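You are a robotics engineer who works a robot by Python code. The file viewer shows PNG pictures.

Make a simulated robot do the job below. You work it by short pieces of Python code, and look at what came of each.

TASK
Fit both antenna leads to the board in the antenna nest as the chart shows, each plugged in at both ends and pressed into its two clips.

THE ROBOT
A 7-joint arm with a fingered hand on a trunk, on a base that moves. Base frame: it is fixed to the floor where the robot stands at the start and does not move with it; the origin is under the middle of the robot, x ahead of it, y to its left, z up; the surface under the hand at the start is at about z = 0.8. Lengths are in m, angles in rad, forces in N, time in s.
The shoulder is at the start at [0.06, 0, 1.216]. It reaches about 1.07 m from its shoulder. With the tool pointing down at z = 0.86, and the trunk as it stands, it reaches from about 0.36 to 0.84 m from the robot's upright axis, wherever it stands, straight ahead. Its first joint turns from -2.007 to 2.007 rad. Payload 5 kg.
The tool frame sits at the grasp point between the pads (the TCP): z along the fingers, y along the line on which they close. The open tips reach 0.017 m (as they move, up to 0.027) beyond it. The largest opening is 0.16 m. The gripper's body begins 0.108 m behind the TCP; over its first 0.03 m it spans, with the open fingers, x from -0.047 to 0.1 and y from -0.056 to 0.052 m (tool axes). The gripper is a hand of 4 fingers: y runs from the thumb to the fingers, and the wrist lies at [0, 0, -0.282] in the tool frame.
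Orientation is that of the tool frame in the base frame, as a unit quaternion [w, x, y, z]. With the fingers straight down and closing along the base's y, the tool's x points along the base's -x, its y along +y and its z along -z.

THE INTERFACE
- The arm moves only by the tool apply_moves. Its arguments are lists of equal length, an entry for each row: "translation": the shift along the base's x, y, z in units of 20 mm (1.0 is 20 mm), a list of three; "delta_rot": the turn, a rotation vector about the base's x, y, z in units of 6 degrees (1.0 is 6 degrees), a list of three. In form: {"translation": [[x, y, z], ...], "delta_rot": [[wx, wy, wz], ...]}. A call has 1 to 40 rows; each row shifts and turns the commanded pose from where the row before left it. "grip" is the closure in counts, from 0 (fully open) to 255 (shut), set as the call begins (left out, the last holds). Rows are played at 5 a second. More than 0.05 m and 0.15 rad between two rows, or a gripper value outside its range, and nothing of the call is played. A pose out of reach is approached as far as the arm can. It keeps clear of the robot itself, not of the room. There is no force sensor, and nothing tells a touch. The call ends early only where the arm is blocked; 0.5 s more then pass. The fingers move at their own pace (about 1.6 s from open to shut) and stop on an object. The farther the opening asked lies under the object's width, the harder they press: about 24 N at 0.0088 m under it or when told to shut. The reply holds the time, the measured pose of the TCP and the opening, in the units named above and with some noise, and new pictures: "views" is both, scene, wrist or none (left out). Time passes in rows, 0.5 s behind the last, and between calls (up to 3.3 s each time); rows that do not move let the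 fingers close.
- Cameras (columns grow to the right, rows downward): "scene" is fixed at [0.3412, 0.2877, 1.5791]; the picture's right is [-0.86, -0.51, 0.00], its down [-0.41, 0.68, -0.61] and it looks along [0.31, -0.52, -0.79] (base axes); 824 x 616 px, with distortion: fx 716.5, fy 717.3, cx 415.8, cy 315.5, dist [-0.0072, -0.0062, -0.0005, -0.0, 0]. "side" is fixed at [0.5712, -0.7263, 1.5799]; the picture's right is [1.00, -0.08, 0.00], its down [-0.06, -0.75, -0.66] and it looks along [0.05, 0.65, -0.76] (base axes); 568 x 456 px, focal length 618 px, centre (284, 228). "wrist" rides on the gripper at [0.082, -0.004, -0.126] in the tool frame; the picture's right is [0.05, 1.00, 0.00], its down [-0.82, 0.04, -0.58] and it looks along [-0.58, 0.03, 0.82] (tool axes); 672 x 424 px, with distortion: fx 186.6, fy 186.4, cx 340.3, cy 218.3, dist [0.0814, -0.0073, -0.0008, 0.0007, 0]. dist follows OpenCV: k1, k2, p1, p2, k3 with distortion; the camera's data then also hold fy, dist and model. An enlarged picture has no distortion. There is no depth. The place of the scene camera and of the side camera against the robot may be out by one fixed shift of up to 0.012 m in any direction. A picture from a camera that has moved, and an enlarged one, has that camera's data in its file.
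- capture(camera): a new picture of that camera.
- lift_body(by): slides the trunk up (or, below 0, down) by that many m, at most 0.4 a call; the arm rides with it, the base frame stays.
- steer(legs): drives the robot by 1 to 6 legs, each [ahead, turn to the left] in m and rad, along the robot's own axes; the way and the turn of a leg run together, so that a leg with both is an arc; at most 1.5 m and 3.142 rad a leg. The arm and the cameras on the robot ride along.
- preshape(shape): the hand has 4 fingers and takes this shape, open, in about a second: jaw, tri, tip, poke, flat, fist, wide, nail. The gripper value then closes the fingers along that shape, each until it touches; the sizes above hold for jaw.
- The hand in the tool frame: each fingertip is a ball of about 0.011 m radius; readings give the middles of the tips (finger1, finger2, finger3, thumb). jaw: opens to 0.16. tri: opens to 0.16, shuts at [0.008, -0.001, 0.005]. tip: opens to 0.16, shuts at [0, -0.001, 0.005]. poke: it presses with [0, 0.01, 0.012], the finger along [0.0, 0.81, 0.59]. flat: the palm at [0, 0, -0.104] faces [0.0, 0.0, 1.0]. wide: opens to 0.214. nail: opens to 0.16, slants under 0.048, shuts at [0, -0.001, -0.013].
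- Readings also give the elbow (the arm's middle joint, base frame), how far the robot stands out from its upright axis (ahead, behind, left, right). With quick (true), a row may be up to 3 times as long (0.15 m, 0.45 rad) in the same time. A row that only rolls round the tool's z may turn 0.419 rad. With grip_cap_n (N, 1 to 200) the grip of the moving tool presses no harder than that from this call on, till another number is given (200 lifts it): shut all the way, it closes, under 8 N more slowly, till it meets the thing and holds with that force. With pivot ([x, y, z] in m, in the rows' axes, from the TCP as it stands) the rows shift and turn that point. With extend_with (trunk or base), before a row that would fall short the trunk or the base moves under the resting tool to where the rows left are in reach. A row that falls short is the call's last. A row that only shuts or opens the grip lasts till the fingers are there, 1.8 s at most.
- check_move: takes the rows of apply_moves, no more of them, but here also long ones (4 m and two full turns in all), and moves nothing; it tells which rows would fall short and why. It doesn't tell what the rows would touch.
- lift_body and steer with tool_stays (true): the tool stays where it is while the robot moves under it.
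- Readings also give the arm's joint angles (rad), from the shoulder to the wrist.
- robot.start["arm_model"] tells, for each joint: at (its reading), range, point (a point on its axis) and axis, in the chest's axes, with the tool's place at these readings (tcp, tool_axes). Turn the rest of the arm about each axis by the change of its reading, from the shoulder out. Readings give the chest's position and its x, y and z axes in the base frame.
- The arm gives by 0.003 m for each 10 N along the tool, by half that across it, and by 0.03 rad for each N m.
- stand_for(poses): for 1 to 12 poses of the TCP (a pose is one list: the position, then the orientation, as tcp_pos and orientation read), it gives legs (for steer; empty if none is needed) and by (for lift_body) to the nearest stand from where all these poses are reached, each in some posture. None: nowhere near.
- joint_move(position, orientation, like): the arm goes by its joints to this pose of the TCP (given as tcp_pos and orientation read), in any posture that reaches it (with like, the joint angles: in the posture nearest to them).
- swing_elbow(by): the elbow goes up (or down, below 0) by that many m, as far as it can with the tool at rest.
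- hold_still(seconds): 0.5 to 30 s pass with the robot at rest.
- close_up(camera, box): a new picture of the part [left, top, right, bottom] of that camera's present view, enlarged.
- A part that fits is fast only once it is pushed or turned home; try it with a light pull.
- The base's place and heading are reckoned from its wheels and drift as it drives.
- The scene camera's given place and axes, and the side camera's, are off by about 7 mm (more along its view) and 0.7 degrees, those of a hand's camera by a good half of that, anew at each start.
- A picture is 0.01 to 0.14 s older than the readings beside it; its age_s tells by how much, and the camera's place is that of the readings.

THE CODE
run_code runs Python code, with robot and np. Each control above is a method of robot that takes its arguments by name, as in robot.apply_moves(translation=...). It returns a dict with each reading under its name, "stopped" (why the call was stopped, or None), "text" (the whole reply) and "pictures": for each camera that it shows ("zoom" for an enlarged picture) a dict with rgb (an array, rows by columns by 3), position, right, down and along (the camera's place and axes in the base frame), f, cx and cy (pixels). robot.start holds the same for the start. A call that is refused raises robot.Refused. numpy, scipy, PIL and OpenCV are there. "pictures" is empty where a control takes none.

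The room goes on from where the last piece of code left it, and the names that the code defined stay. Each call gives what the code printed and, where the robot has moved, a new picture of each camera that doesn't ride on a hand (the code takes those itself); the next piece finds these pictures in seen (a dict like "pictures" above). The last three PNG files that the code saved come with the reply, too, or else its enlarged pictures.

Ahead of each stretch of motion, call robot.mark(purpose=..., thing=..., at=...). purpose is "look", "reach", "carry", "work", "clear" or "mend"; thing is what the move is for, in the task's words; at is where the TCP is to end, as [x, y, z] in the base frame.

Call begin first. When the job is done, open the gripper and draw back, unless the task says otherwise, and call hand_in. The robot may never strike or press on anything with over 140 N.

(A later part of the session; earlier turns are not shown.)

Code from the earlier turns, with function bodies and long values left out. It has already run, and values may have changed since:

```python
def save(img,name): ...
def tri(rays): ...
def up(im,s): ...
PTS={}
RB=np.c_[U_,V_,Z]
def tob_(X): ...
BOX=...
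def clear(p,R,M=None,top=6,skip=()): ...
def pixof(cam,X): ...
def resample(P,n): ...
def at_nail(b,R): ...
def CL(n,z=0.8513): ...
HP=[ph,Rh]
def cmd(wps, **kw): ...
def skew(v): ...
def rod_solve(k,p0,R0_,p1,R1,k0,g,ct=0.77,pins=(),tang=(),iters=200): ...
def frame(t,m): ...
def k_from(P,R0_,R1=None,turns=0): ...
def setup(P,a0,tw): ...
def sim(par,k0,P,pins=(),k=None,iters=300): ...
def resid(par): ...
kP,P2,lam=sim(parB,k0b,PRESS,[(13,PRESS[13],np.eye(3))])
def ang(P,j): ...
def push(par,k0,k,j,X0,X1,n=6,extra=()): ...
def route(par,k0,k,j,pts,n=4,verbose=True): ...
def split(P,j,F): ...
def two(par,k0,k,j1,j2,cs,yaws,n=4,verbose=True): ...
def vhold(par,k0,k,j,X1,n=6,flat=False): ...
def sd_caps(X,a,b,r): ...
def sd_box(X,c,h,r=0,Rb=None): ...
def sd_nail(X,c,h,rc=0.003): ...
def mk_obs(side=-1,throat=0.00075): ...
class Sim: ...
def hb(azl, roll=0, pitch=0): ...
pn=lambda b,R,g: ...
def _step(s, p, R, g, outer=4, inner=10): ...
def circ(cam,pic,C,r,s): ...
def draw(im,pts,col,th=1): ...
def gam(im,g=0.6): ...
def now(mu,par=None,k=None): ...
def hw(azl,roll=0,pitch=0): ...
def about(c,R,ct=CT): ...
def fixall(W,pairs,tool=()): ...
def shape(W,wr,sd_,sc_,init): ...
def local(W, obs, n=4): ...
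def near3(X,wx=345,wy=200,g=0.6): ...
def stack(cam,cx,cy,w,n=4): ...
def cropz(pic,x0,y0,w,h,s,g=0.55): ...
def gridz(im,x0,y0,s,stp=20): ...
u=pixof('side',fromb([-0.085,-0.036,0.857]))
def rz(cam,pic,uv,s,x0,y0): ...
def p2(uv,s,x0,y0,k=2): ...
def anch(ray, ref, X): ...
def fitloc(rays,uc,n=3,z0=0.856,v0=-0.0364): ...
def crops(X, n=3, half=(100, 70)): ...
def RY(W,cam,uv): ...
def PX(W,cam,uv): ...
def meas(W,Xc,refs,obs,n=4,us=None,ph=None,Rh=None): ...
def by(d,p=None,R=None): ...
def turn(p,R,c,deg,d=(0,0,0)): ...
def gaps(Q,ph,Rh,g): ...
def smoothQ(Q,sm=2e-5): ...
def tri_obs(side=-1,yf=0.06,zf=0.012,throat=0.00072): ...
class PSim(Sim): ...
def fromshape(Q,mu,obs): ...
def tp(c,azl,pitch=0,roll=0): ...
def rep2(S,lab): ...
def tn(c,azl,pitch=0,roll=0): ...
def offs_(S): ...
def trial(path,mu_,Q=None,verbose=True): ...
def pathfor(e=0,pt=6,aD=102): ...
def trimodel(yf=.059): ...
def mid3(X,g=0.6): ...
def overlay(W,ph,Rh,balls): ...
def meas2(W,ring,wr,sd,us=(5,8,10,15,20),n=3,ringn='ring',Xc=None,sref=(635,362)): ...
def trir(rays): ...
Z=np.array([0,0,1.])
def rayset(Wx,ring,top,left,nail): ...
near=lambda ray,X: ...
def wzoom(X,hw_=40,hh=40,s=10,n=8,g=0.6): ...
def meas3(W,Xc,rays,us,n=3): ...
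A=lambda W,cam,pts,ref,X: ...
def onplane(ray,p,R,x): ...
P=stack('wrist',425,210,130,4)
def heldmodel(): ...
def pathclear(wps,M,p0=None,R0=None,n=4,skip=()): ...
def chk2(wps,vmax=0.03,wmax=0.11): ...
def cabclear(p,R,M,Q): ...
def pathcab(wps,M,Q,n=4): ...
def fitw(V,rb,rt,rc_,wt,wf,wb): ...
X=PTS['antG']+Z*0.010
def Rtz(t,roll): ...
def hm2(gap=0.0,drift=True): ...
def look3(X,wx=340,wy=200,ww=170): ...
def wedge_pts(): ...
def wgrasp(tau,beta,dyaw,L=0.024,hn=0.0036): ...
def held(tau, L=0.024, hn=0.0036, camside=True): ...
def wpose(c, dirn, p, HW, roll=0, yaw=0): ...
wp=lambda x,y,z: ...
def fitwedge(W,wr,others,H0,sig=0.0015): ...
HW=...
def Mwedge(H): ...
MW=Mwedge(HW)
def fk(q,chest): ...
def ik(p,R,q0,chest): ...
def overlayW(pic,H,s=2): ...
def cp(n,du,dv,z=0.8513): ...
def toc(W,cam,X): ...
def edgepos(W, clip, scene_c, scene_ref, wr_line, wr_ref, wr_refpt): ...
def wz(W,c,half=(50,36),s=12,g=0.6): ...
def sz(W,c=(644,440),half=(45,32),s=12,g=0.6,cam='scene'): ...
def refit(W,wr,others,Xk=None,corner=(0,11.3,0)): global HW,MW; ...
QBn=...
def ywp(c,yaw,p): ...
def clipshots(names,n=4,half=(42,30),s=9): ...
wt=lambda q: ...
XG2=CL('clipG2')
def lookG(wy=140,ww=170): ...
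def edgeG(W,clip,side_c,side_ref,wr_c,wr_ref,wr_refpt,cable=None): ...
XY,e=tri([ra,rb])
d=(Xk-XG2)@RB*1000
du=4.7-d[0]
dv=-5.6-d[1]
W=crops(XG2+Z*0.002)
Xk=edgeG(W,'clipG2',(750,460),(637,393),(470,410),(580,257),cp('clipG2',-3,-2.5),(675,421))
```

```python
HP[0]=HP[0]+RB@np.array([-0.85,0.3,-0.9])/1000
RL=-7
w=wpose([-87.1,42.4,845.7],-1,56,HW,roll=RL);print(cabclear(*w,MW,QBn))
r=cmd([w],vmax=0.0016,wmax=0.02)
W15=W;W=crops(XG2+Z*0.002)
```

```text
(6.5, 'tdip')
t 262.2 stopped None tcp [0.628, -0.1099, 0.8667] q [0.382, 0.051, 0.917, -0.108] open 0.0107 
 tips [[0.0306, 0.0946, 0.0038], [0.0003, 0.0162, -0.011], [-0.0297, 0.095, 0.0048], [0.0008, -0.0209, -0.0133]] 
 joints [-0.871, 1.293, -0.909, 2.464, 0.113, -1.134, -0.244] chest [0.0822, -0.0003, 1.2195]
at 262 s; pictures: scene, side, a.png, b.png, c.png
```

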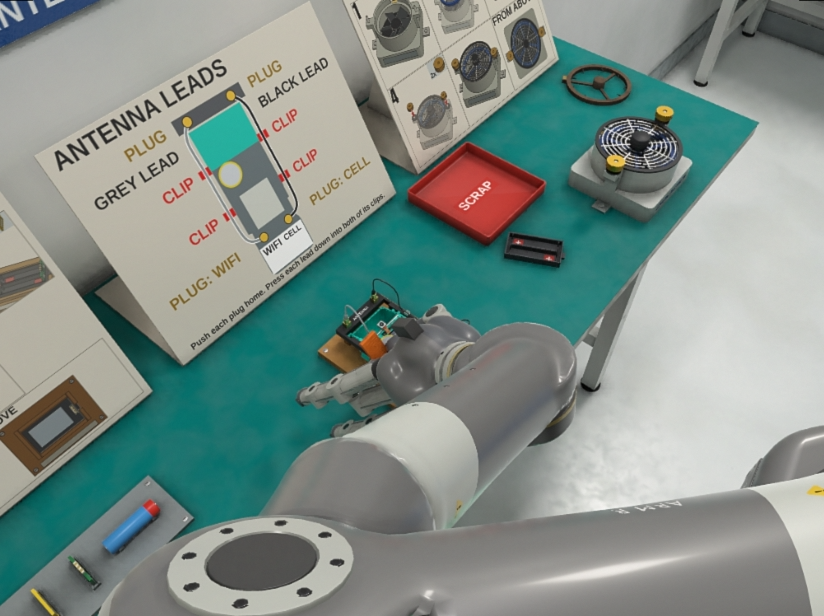

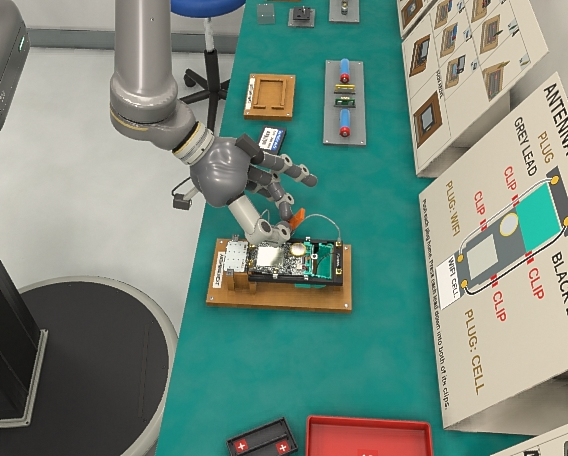

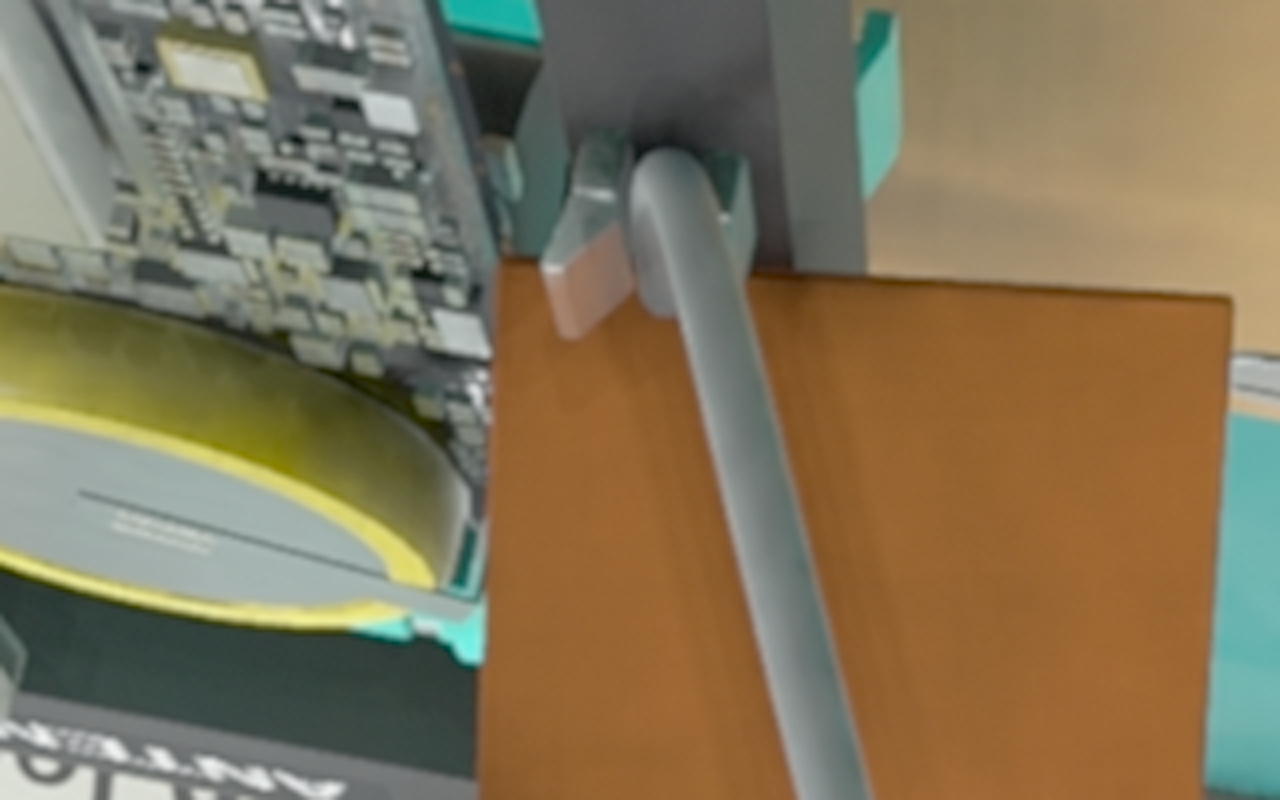

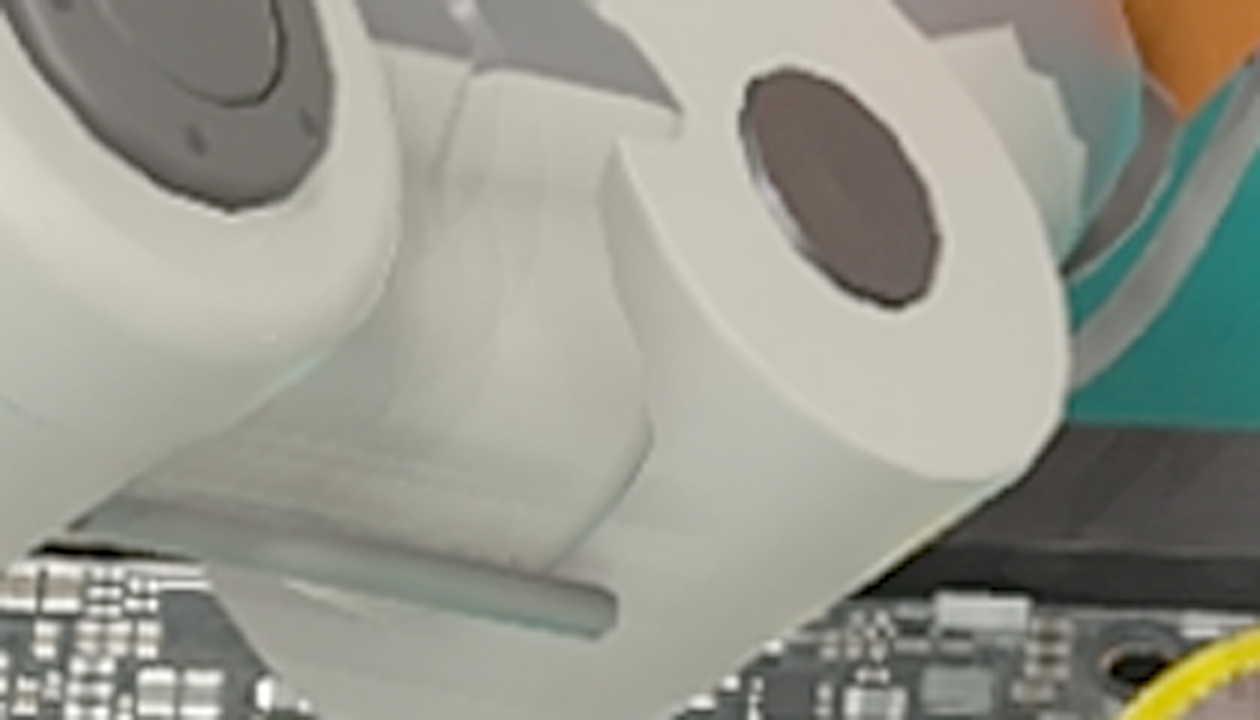

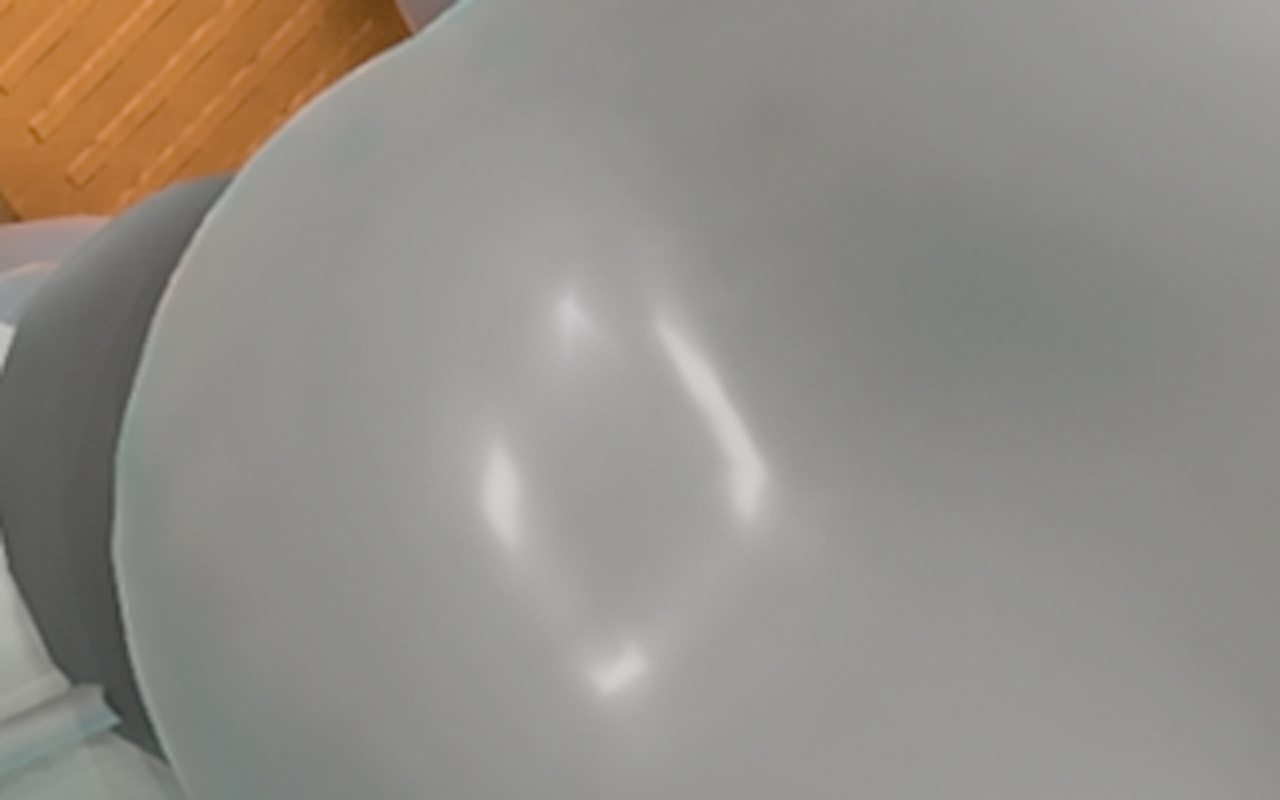

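```python
r=cmd([by([2,0,8])],vmax=0.002)
W16=W;W=crops(XG2+Z*0.002)
save(np.hstack([wz(W15,(690,250),(40,50),9),wz(W16,(660,250),(40,50),9)]),'c')
```

```text
t 264.0 stopped None tcp [0.63, -0.1095, 0.8751] q [0.381, 0.05, 0.917, -0.107] open 0.0107 
 tips [[0.0306, 0.0946, 0.0038], [0.0003, 0.0162, -0.011], [-0.0297, 0.095, 0.0048], [0.0008, -0.0209, -0.0133]] 
 joints [-0.874, 1.272, -0.932, 2.471, 0.08, -1.126, -0.241] chest [0.0841, -0.001, 1.2157]
at 264 s; pictures: scene, side, a.png, b.png, c.png
```

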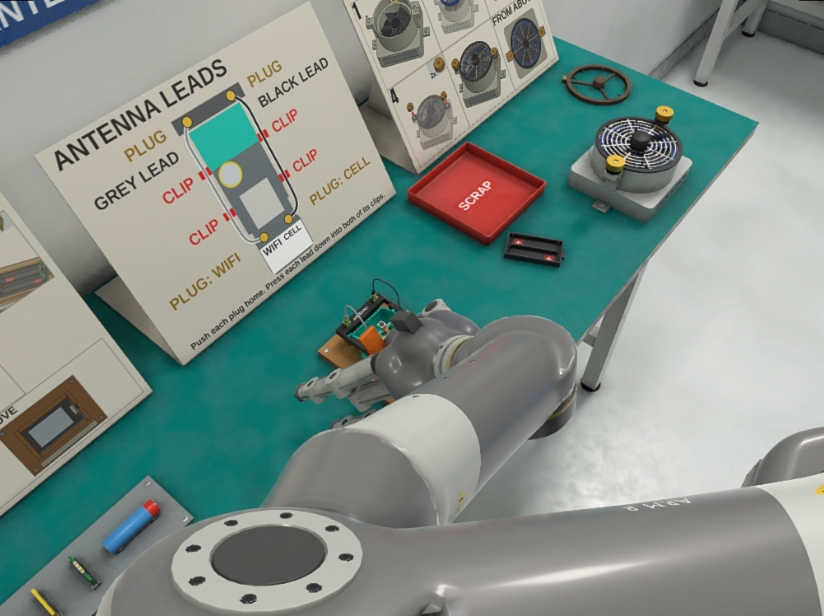

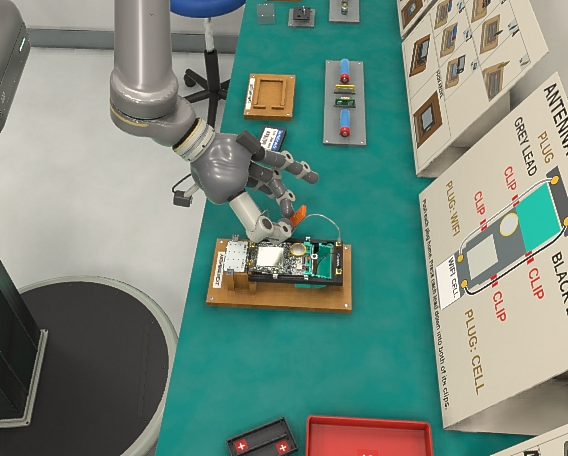

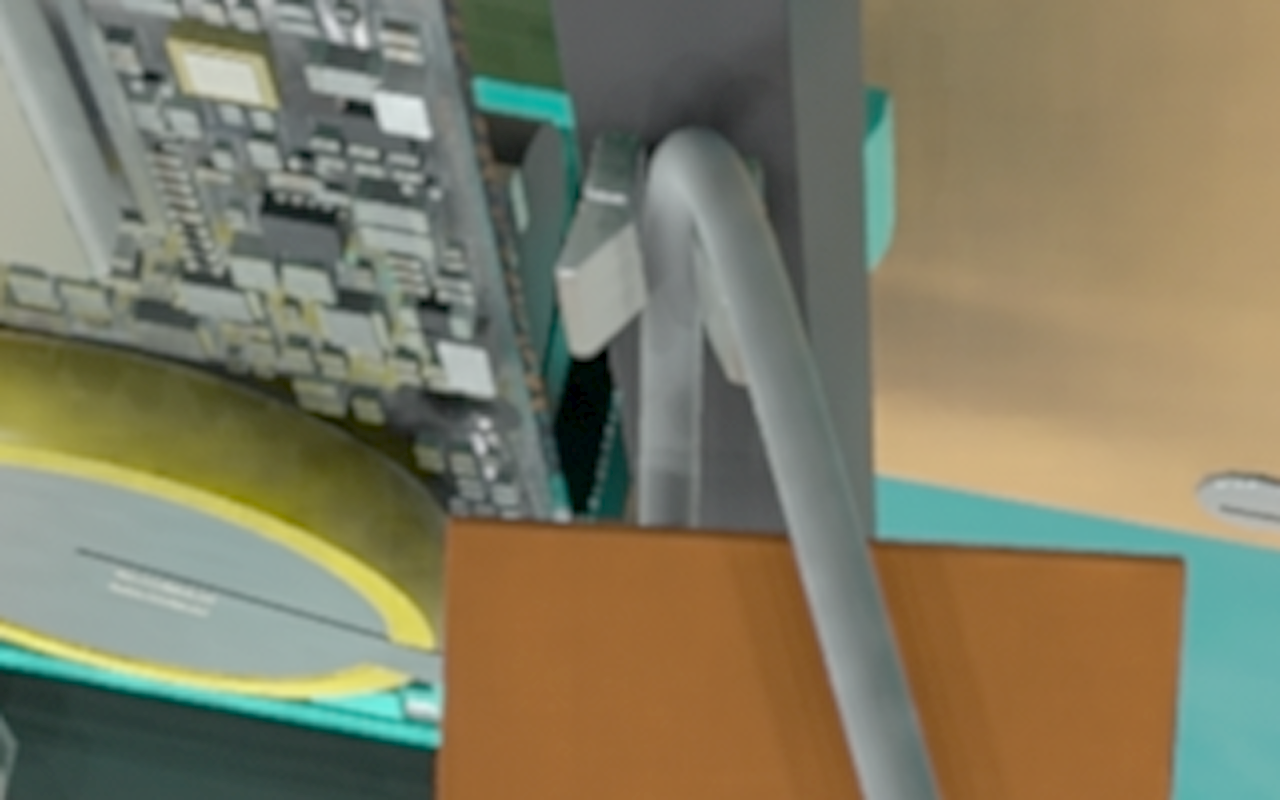

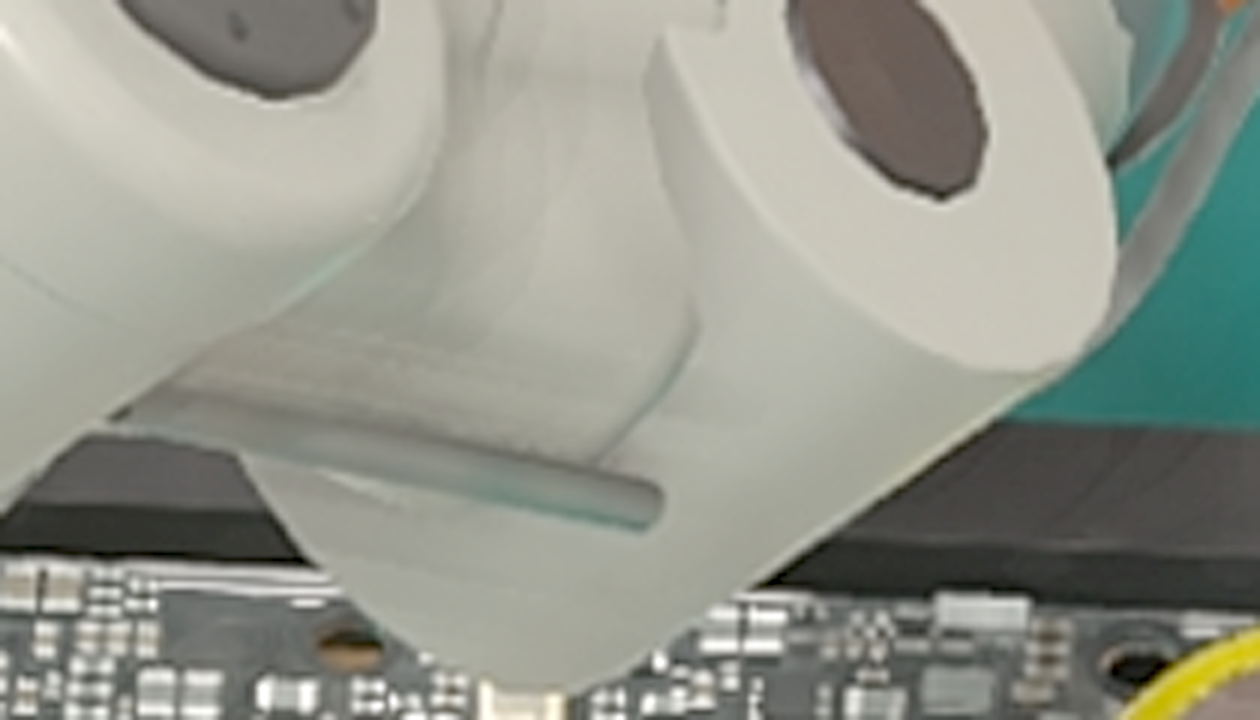

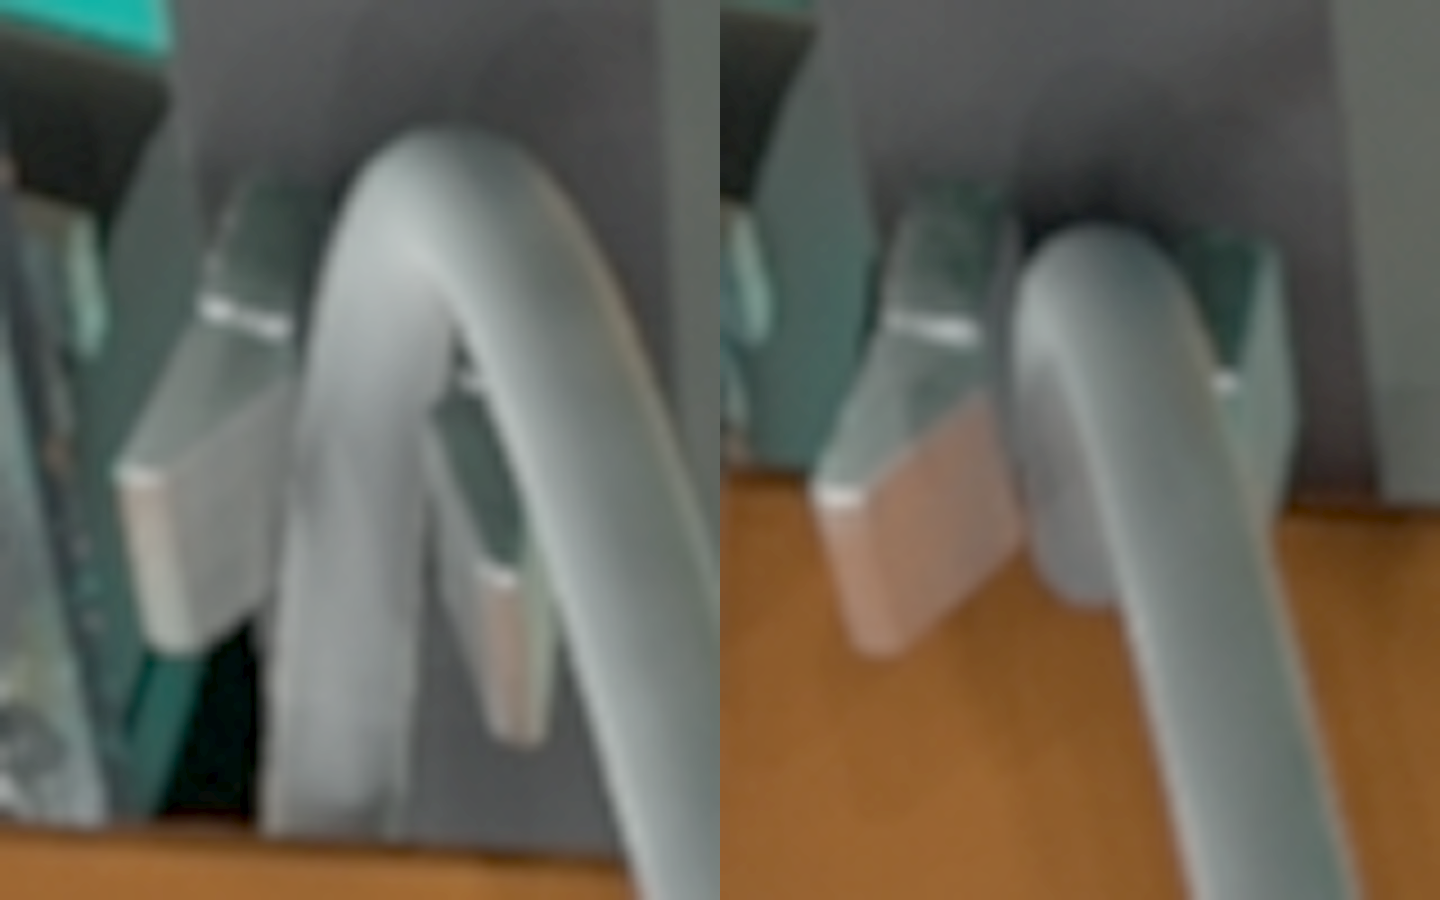

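```python
import time, inspect
Xe=HP[0]+HP[1]@HW[0];print(tob_(Xe)*1000)
W=lookG()
p=robot.capture(camera='scene')['pictures']['scene'];save(p['rgb'],'c')
print(BOX)
```

```text
[-85.1  42.4 853.7]
{'table': ([-0.228, -1, 0.7], [0.6, 1, 0.8003]), 'plate': ([-0.194, -0.062, 0.8], [0.022, 0.062, 0.8098]), 'bar': ([-0.007, -0.04, 0.838], [0.007, 0.04, 0.8465]), 'railG': ([-0.132, 0.033, 0.838], [0, 0.04, 0.8465]), 'railB': ([-0.132, -0.04, 0.838], [0, -0.033, 0.8465]), 'board': ([-0.171, -0.031, 0.81], [-0.05, 0.031, 0.848]), 'can': ([-0.121, -0.018, 0.84], [-0.083, 0.018, 0.85]), 'coin': ([-0.073, 0.003, 0.84], [-0.049, 0.027, 0.852]), 'camm': ([-0.041, -0.004, 0.84], [-0.032, 0.005, 0.8546]), 'teal': ([-0.066, -0.032, 0.82], [-0.04, 0.032, 0.8498]), 'teal2': ([-0.04, -0.032, 0.82], [-0.008, 0.032, 0.845]), 'clampB': ([-0.164, -0.04, 0.81], [-0.154, -0.027, 0.8515]), 'clampG': ([-0.164, 0.027, 0.81], [-0.154, 0.04, 0.8515]), 'antG': ([np.float64(-0.003744497249222164), np.float64(0.02222215862691013), 0.84], [np.float64(0.0037555027507778357), np.float64(0.02972215862691013), 0.8552]), 'antB': ([np.float64(-0.003755502750777946), np.float64(-0.029722158626910147), 0.84], [np.float64(0.003744497249222054), np.float64(-0.022222158626910148), 0.8552]), 'wifi': ([np.float64(-0.13467271675970452), np.float64(0.013255190004363163), 0.84], [np.float64(-0.1271727167597045), np.float64(0.020755190004363162), 0.8552]), 'cell': ([np.float64(-0.13462353452966216), np.float64(-0.020755190004363173), 0.84], [np.float64(-0.12712353452966216), np.float64(-0.013255190004363173), 0.8552]), 'clipG1': ([np.float64(-0.05007396378467958), np.float64(0.03384382602650634), 0.84], [np.float64(-0.04407396378467957), np.float64(0.039043826026506336), 0.8515]), 'clipG2': ([np.float64(-0.09492330737575332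), np.float64(0.03377601361574632), 0.84], [np.float64(-0.08892330737575331), np.float64(0.03897601361574632), 0.8515]), 'clipB1': ([np.float64(-0.050125804466493194), np.float64(-0.03876358782666718), 0.84], [np.float64(-0.04412580446649319), np.float64(-0.033563587826667185), 0.8515]), 'clipB2': ([np.float64(-0.09498370529840776), np.float64(-0.03900256683451702), 0.84], [np.float64(-0.08898370529840775), np.float64(-0.033802566834517024), 0.8515]), 'tray': ([-0.033, -0.4, 0.8], [0.122, -0.236, 0.8235]), 'holder': ([-0.135, -0.31, 0.8], [-0.045, -0.232, 0.8115]), 'pack': ([-0.16, 0.265, 0.8], [-0.1, 0.36, 0.815]), 'orange': ([0.056, 0.025, 0.8], [0.12, 0.05, 0.807]), 'fan': ([-0.19, -0.56, 0.8], [-0.05, -0.41, 0.89]), 'plug_cell': ([np.float64(-0.13462073845073236), np.float64(-0.020011357070653577), 0.85], [np.float64(-0.12762073845073235), np.float64(-0.013011357070653578), 0.869]), 'plug_antB': ([np.float64(-0.003569837785632882), np.float64(-0.029247336965487643), 0.85], [np.float64(0.0034301622143671183), np.float64(-0.022247336965487644), 0.869]), 'plug_wifi': ([-0.1345, 0.0135, 0.85], [-0.1275, 0.0205, 0.869]), 'plug_antG': ([-0.0035, 0.0225, 0.85], [0.0035, 0.0295, 0.869])}
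at 264 s; pictures: a.png, b.png, c.png
```

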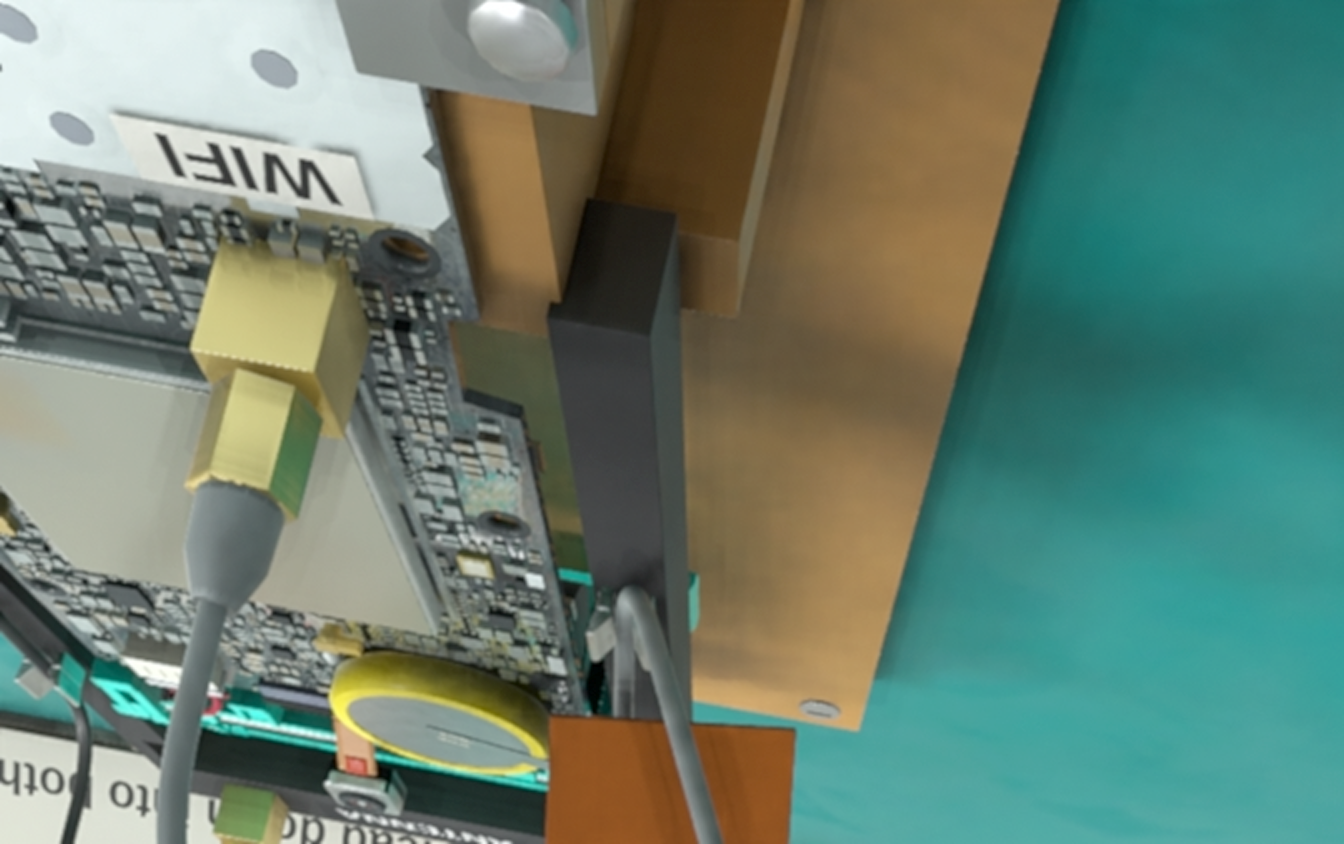

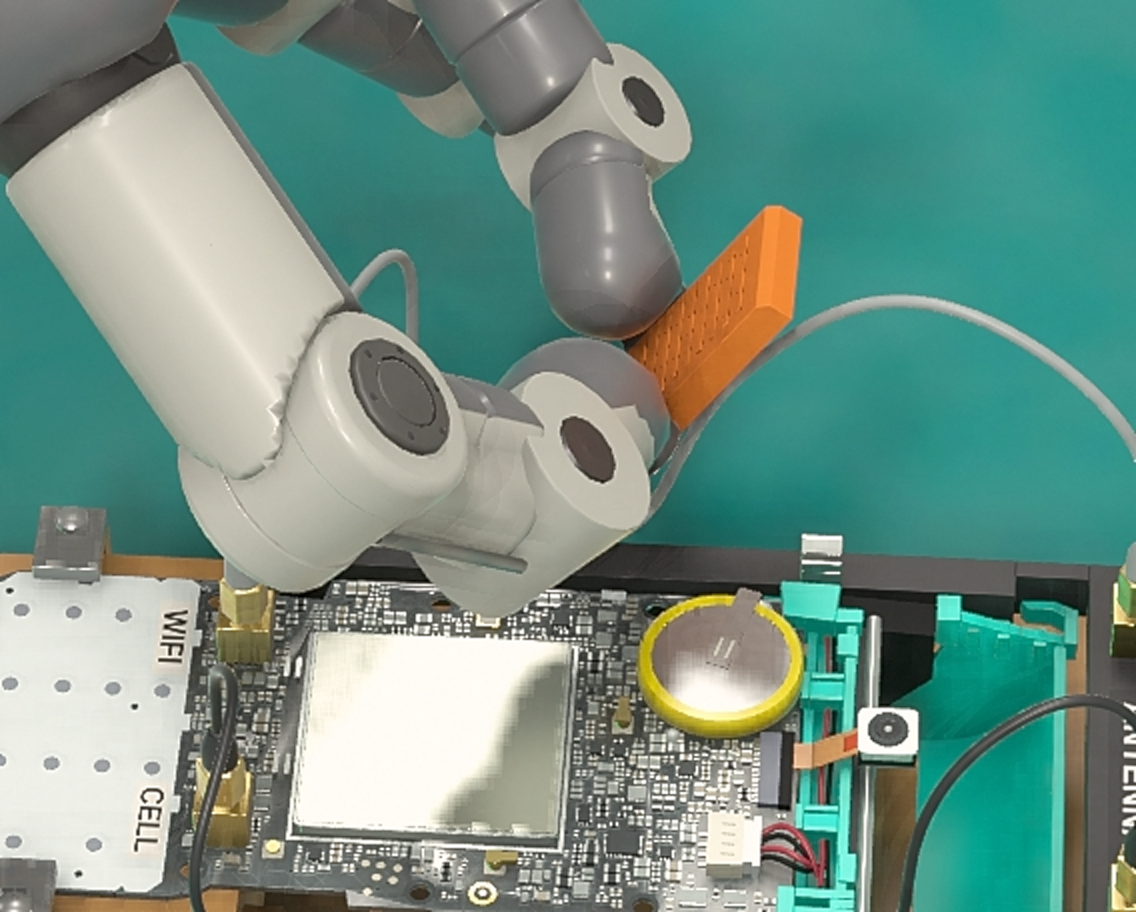

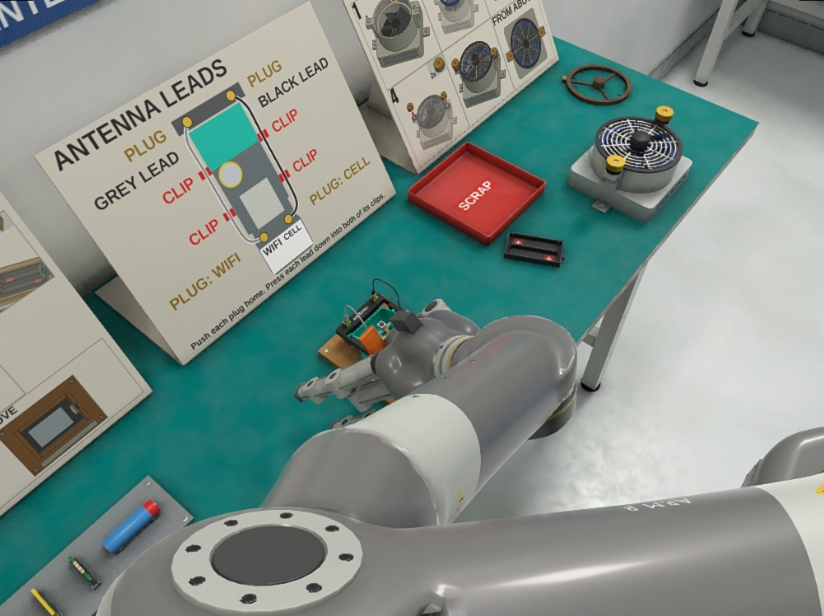

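```python
X=cp('G1',0,0,0.875) if 'G1' in str(inspect.getsource(CL)) or True else None
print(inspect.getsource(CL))
u=pixof('scene',X);P=stack('scene',u[0],u[1],130,3);save(gam(up(P['rgb'],1.5),.7),'a')
u=pixof('side',X);P2=stack('side',u[0],u[1],110,3);save(gam(up(P2['rgb'],2),.7),'b')
P3=stack('wrist',336,230,250,2);save(gam(up(P3['rgb'],2),.7),'c')
```

```text
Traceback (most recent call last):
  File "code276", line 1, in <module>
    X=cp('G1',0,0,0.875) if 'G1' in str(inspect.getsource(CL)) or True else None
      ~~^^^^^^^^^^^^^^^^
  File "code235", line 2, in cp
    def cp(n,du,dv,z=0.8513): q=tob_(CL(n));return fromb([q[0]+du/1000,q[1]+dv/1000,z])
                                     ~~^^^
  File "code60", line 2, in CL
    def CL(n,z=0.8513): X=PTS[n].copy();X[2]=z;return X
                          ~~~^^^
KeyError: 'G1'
at 264 s; pictures: none, as the robot has not moved
```

```python
print(PTS.keys())
nG1=[k for k in PTS if 'G1' in k][0];nG2=[k for k in PTS if 'G2' in k][0]
X=cp(nG1,0,0,0.875)
u=pixof('scene',X);P=stack('scene',u[0],u[1],130,3);save(gam(up(P['rgb'],1.5),.7),'a')
u=pixof('side',X);P2=stack('side',u[0],u[1],110,3);save(gam(up(P2['rgb'],2),.7),'b')
P3=stack('wrist',336,230,250,2);save(gam(up(P3['rgb'],2),.7),'c')
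print(tob_(CL(nG1))*1000,tob_(CL(nG2))*1000)
```

```text
dict_keys(['antB', 'antG', 'bA_boot', 'bA_tip', 'bB_boot', 'bB_tip', 'cam', 'cell', 'clampB', 'clampG', 'clipB1', 'clipB2', 'clipG1', 'clipG2', 'dot1', 'dot2', 'dot3', 'gA_boot', 'gA_tip', 'gB_boot', 'gB_tip', 'knob', 'ring', 'scrBfar', 'scrBnear', 'scrGfar', 'scrGnear', 'wifi'])
[-47.1019  36.851  851.3   ] [-92.0157  36.8702 851.3   ]
at 264 s; pictures: a.png, b.png, c.png
```

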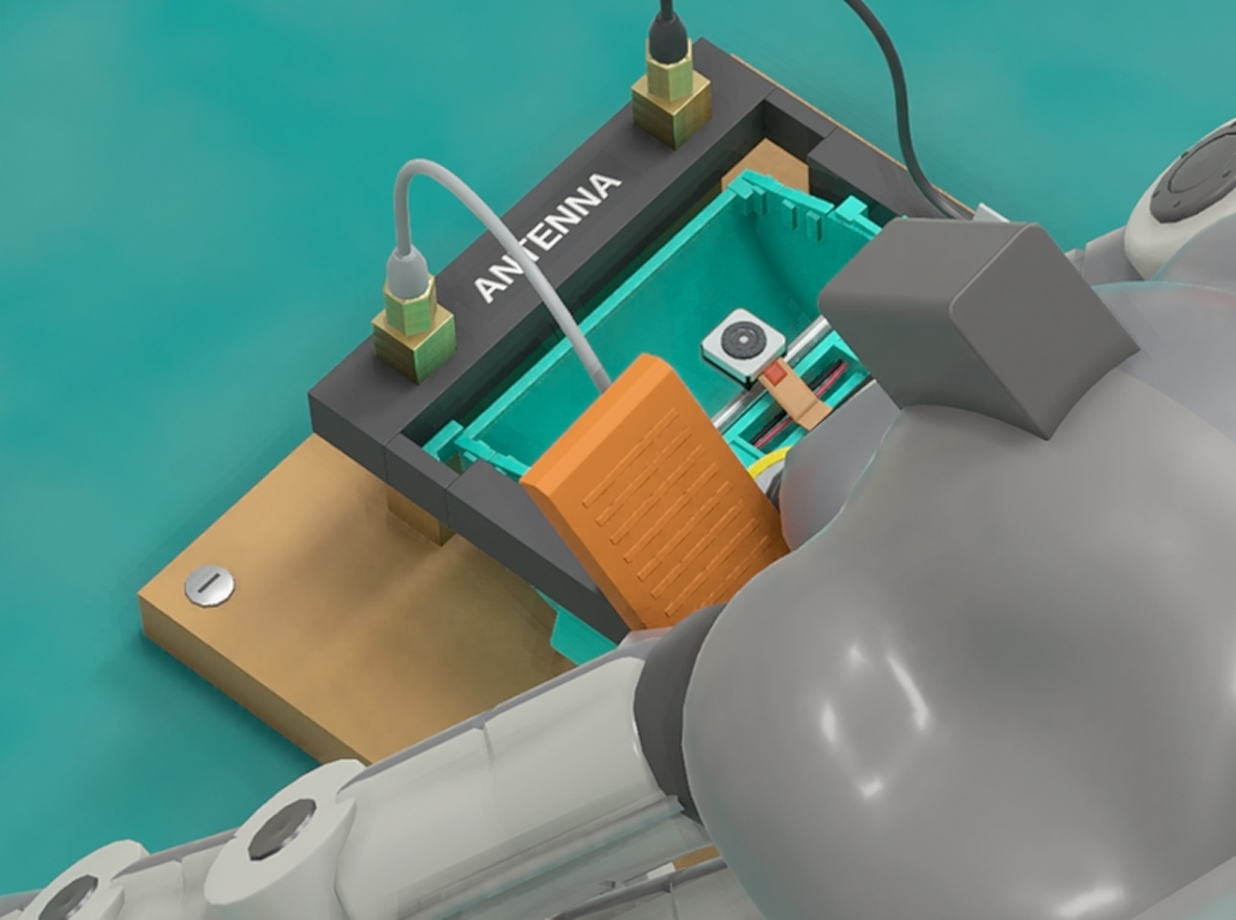

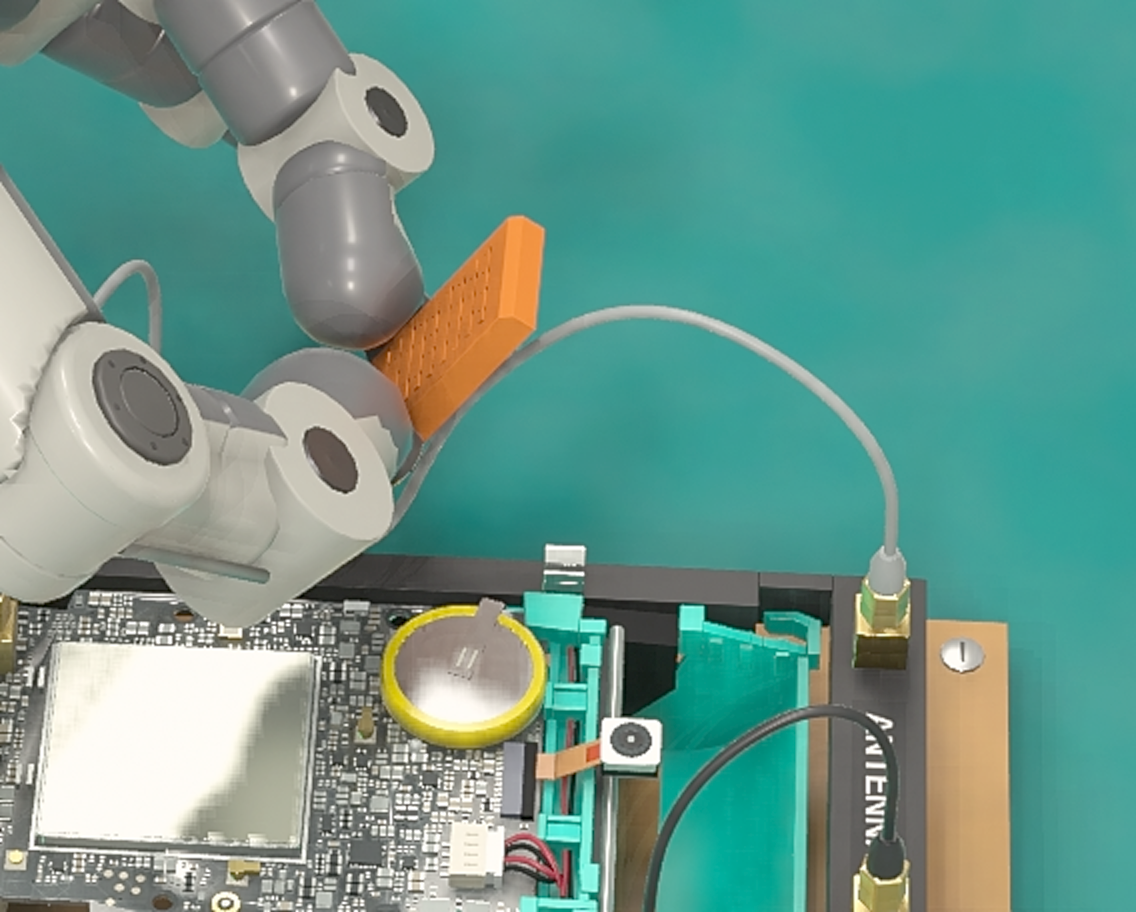

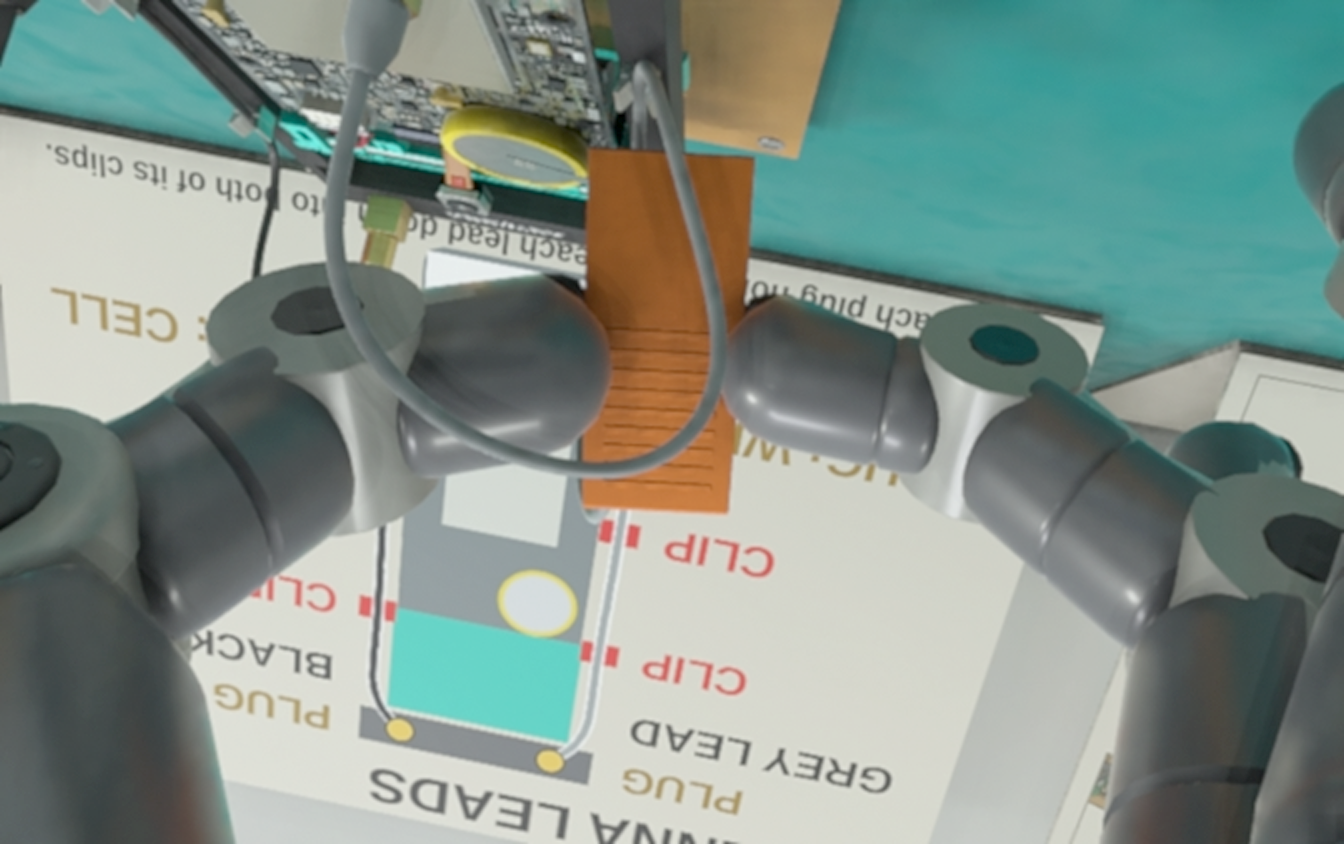

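```python
Wt={'side':P2,'scene':P,'o':dict(side=(2,0,0),scene=(1.5,0,0))}
sd=np.array([(400,520),(430,465),(480,395),(520,356),(560,330),(600,316),(640,312),(690,318),(740,335),(790,362),(840,402),(870,442),(886,485),(890,550)],float)
sd=resample(np.c_[sd,np.zeros(len(sd))],200)[0][:,:2]
rs=[RY(Wt,'side',q) for q in sd]
for q in [(603,383),(560,310),(530,262),(500,225),(455,180),(420,165),(402,195),(403,245)]:
    r=RY(Wt,'scene',q);best=min(((np.abs(tri([r,s])[1]).sum(),i) for i,s in enumerate(rs)))
    X,e=tri([r,rs[best[1]]]);print(q,sd[best[1]].round(),(tob_(X)*1000).round(1),round(best[0]*1000,2))
```

```text
(603, 383) [558. 331.] [-49.5  40.9 897.6] 0.14
(560, 310) [616. 313.] [-41.2  39.1 903.9] 0.13
(530, 262) [660. 313.] [-34.9  37.3 906.5] 0.17
(500, 225) [706. 322.] [-28.4  35.5 906.9] 0.17
(455, 180) [782. 357.] [-17.5  32.2 904. ] 0.1
(420, 165) [889. 499.] [ -1.1  22.8 884.9] 0.01
(402, 195) [849. 412.] [ -7.3  32.2 892.8] 0.01
(403, 245) [890. 546.] [  0.1  26.3 870.5] 0.03
at 264 s; pictures: none, as the robot has not moved
```

```python
for rl in(-7,-4,-2):
    wps=[wpose([-70,41.5,856.5],-1,56,HW,roll=rl),wpose([-56,41.5,857],-1,56,HW,roll=rl),wpose([-42,43,853.5],-1,56,HW,roll=rl),wpose([-42,44.6,847.5],-1,56,HW,roll=rl)]
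    print('roll',rl)
    for w in wps: print(clear(w[0],w[1],MW,top=4,skip=('orange',)),cabclear(w[0],w[1],MW,QBn))
chk2(wps[:2],0.005,0.03)
```

```text
roll -7
[(6.7, 'wedge', 'coin'), (23.5, 'tnail', 'coin'), (25.1, 'ttip', 'coin'), (27.0, 'park1d', 'table')] (25.3, 'tdip')
[(7.2, 'wedge', 'coin'), (23.8, 'tnail', 'clipG1'), (25.6, 'ttip', 'coin'), (27.5, 'park1d', 'table')] (35.5, 'tdip')
[(3.3, 'wedge', 'clipG1'), (21.9, 'tnail', 'clipG1'), (22.8, 'ttip', 'clipG1'), (23.1, 'tdip', 'camm')] (33.0, 'tdip')
[(1.1, 'wedge', 'clipG1'), (16.5, 'tnail', 'clipG1'), (16.8, 'ttip', 'clipG1'), (17.6, 'tdip', 'camm')] (33.3, 'tdip')
roll -4
[(6.2, 'wedge', 'coin'), (22.8, 'tnail', 'coin'), (24.3, 'ttip', 'coin'), (26.1, 'tdip', 'coin')] (22.3, 'tdip')
[(6.6, 'wedge', 'coin'), (23.3, 'tnail', 'coin'), (24.8, 'ttip', 'coin'), (26.6, 'tdip', 'coin')] (32.6, 'tdip')
[(3.2, 'wedge', 'clipG1'), (21.2, 'tdip', 'camm'), (21.5, 'tnail', 'clipG1'), (22.3, 'ttip', 'clipG1')] (30.3, 'tdip')
[(1.1, 'wedge', 'clipG1'), (15.6, 'tdip', 'camm'), (16.1, 'tnail', 'clipG1'), (16.2, 'ttip', 'clipG1')] (30.7, 'tdip')
roll -2
[(5.9, 'wedge', 'coin'), (22.3, 'tnail', 'coin'), (23.8, 'ttip', 'coin'), (24.8, 'tdip', 'coin')] (20.3, 'tdip')
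[(6.3, 'wedge', 'coin'), (22.8, 'tnail', 'coin'), (24.3, 'ttip', 'coin'), (25.3, 'tdip', 'coin')] (30.8, 'tdip')
[(3.0, 'wedge', 'clipG1'), (19.9, 'tdip', 'camm'), (21.2, 'tnail', 'clipG1'), (21.9, 'ttip', 'coin')] (28.6, 'tdip')
[(1.1, 'wedge', 'clipG1'), (14.3, 'tdip', 'camm'), (15.8, 'tnail', 'clipG1'), (15.9, 'ttip', 'clipG1')] (29.0, 'tdip')
8 rows every row is in reach
fingertips at the last pose, as now bent (base frame): [[0.656, -0.023, 0.848], [0.653, -0.099, 0.885], [0.698, -0.026, 0.89], [0.645, -0.135, 0.889]]
at 264 s; pictures: scene, side
```

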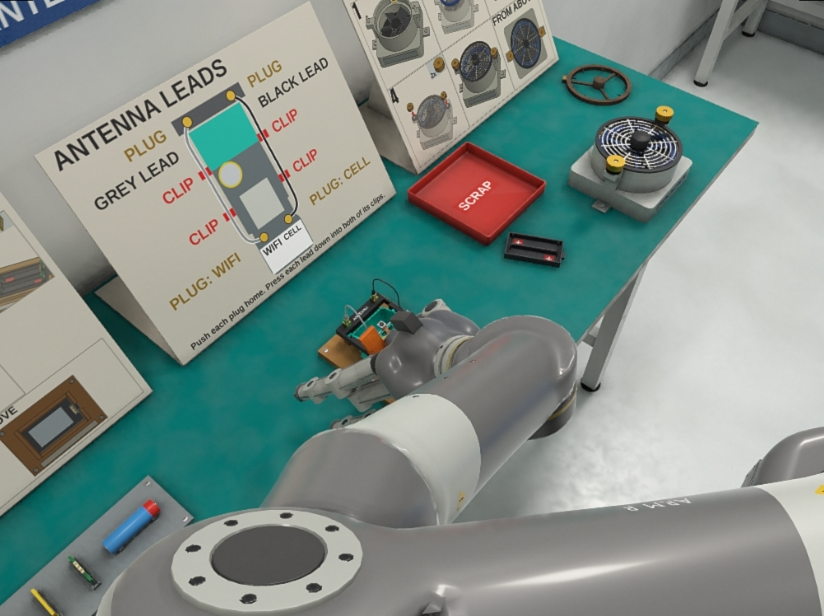

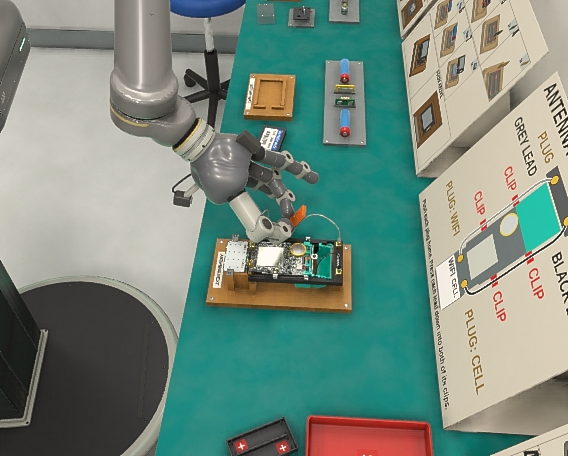

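```python
RL=-4
wps=[wpose([-74,41.3,856.3],-1,56,HW,roll=RL),wpose([-57,41.0,857],-1,56,HW,roll=RL)]
robot.mark(purpose='work',thing='grey lead into its clip nearer the antenna, with the wedge',at=wps[-1][0].tolist())
r=cmd(wps,vmax=0.004,wmax=0.03)
W=lookG(150,170)
u=pixof('scene',cp(nG1,10,0,0.875));P=stack('scene',u[0],u[1],130,2);save(gam(up(P['rgb'],1.5),.7),'c')
```

```text
t 266.4 stopped None tcp [0.6561, -0.1154, 0.878] q [0.382, 0.061, 0.919, -0.083] open 0.0107 
 tips [[0.0306, 0.0946, 0.0038], [0.0003, 0.0162, -0.011], [-0.0297, 0.095, 0.0048], [0.0008, -0.0209, -0.0133]] 
 joints [-0.805, 1.25, -0.949, 2.403, -0.009, -1.126, -0.199] chest [0.0828, 0.0006, 1.2189]
at 266 s; pictures: scene, side, a.png, b.png, c.png
```

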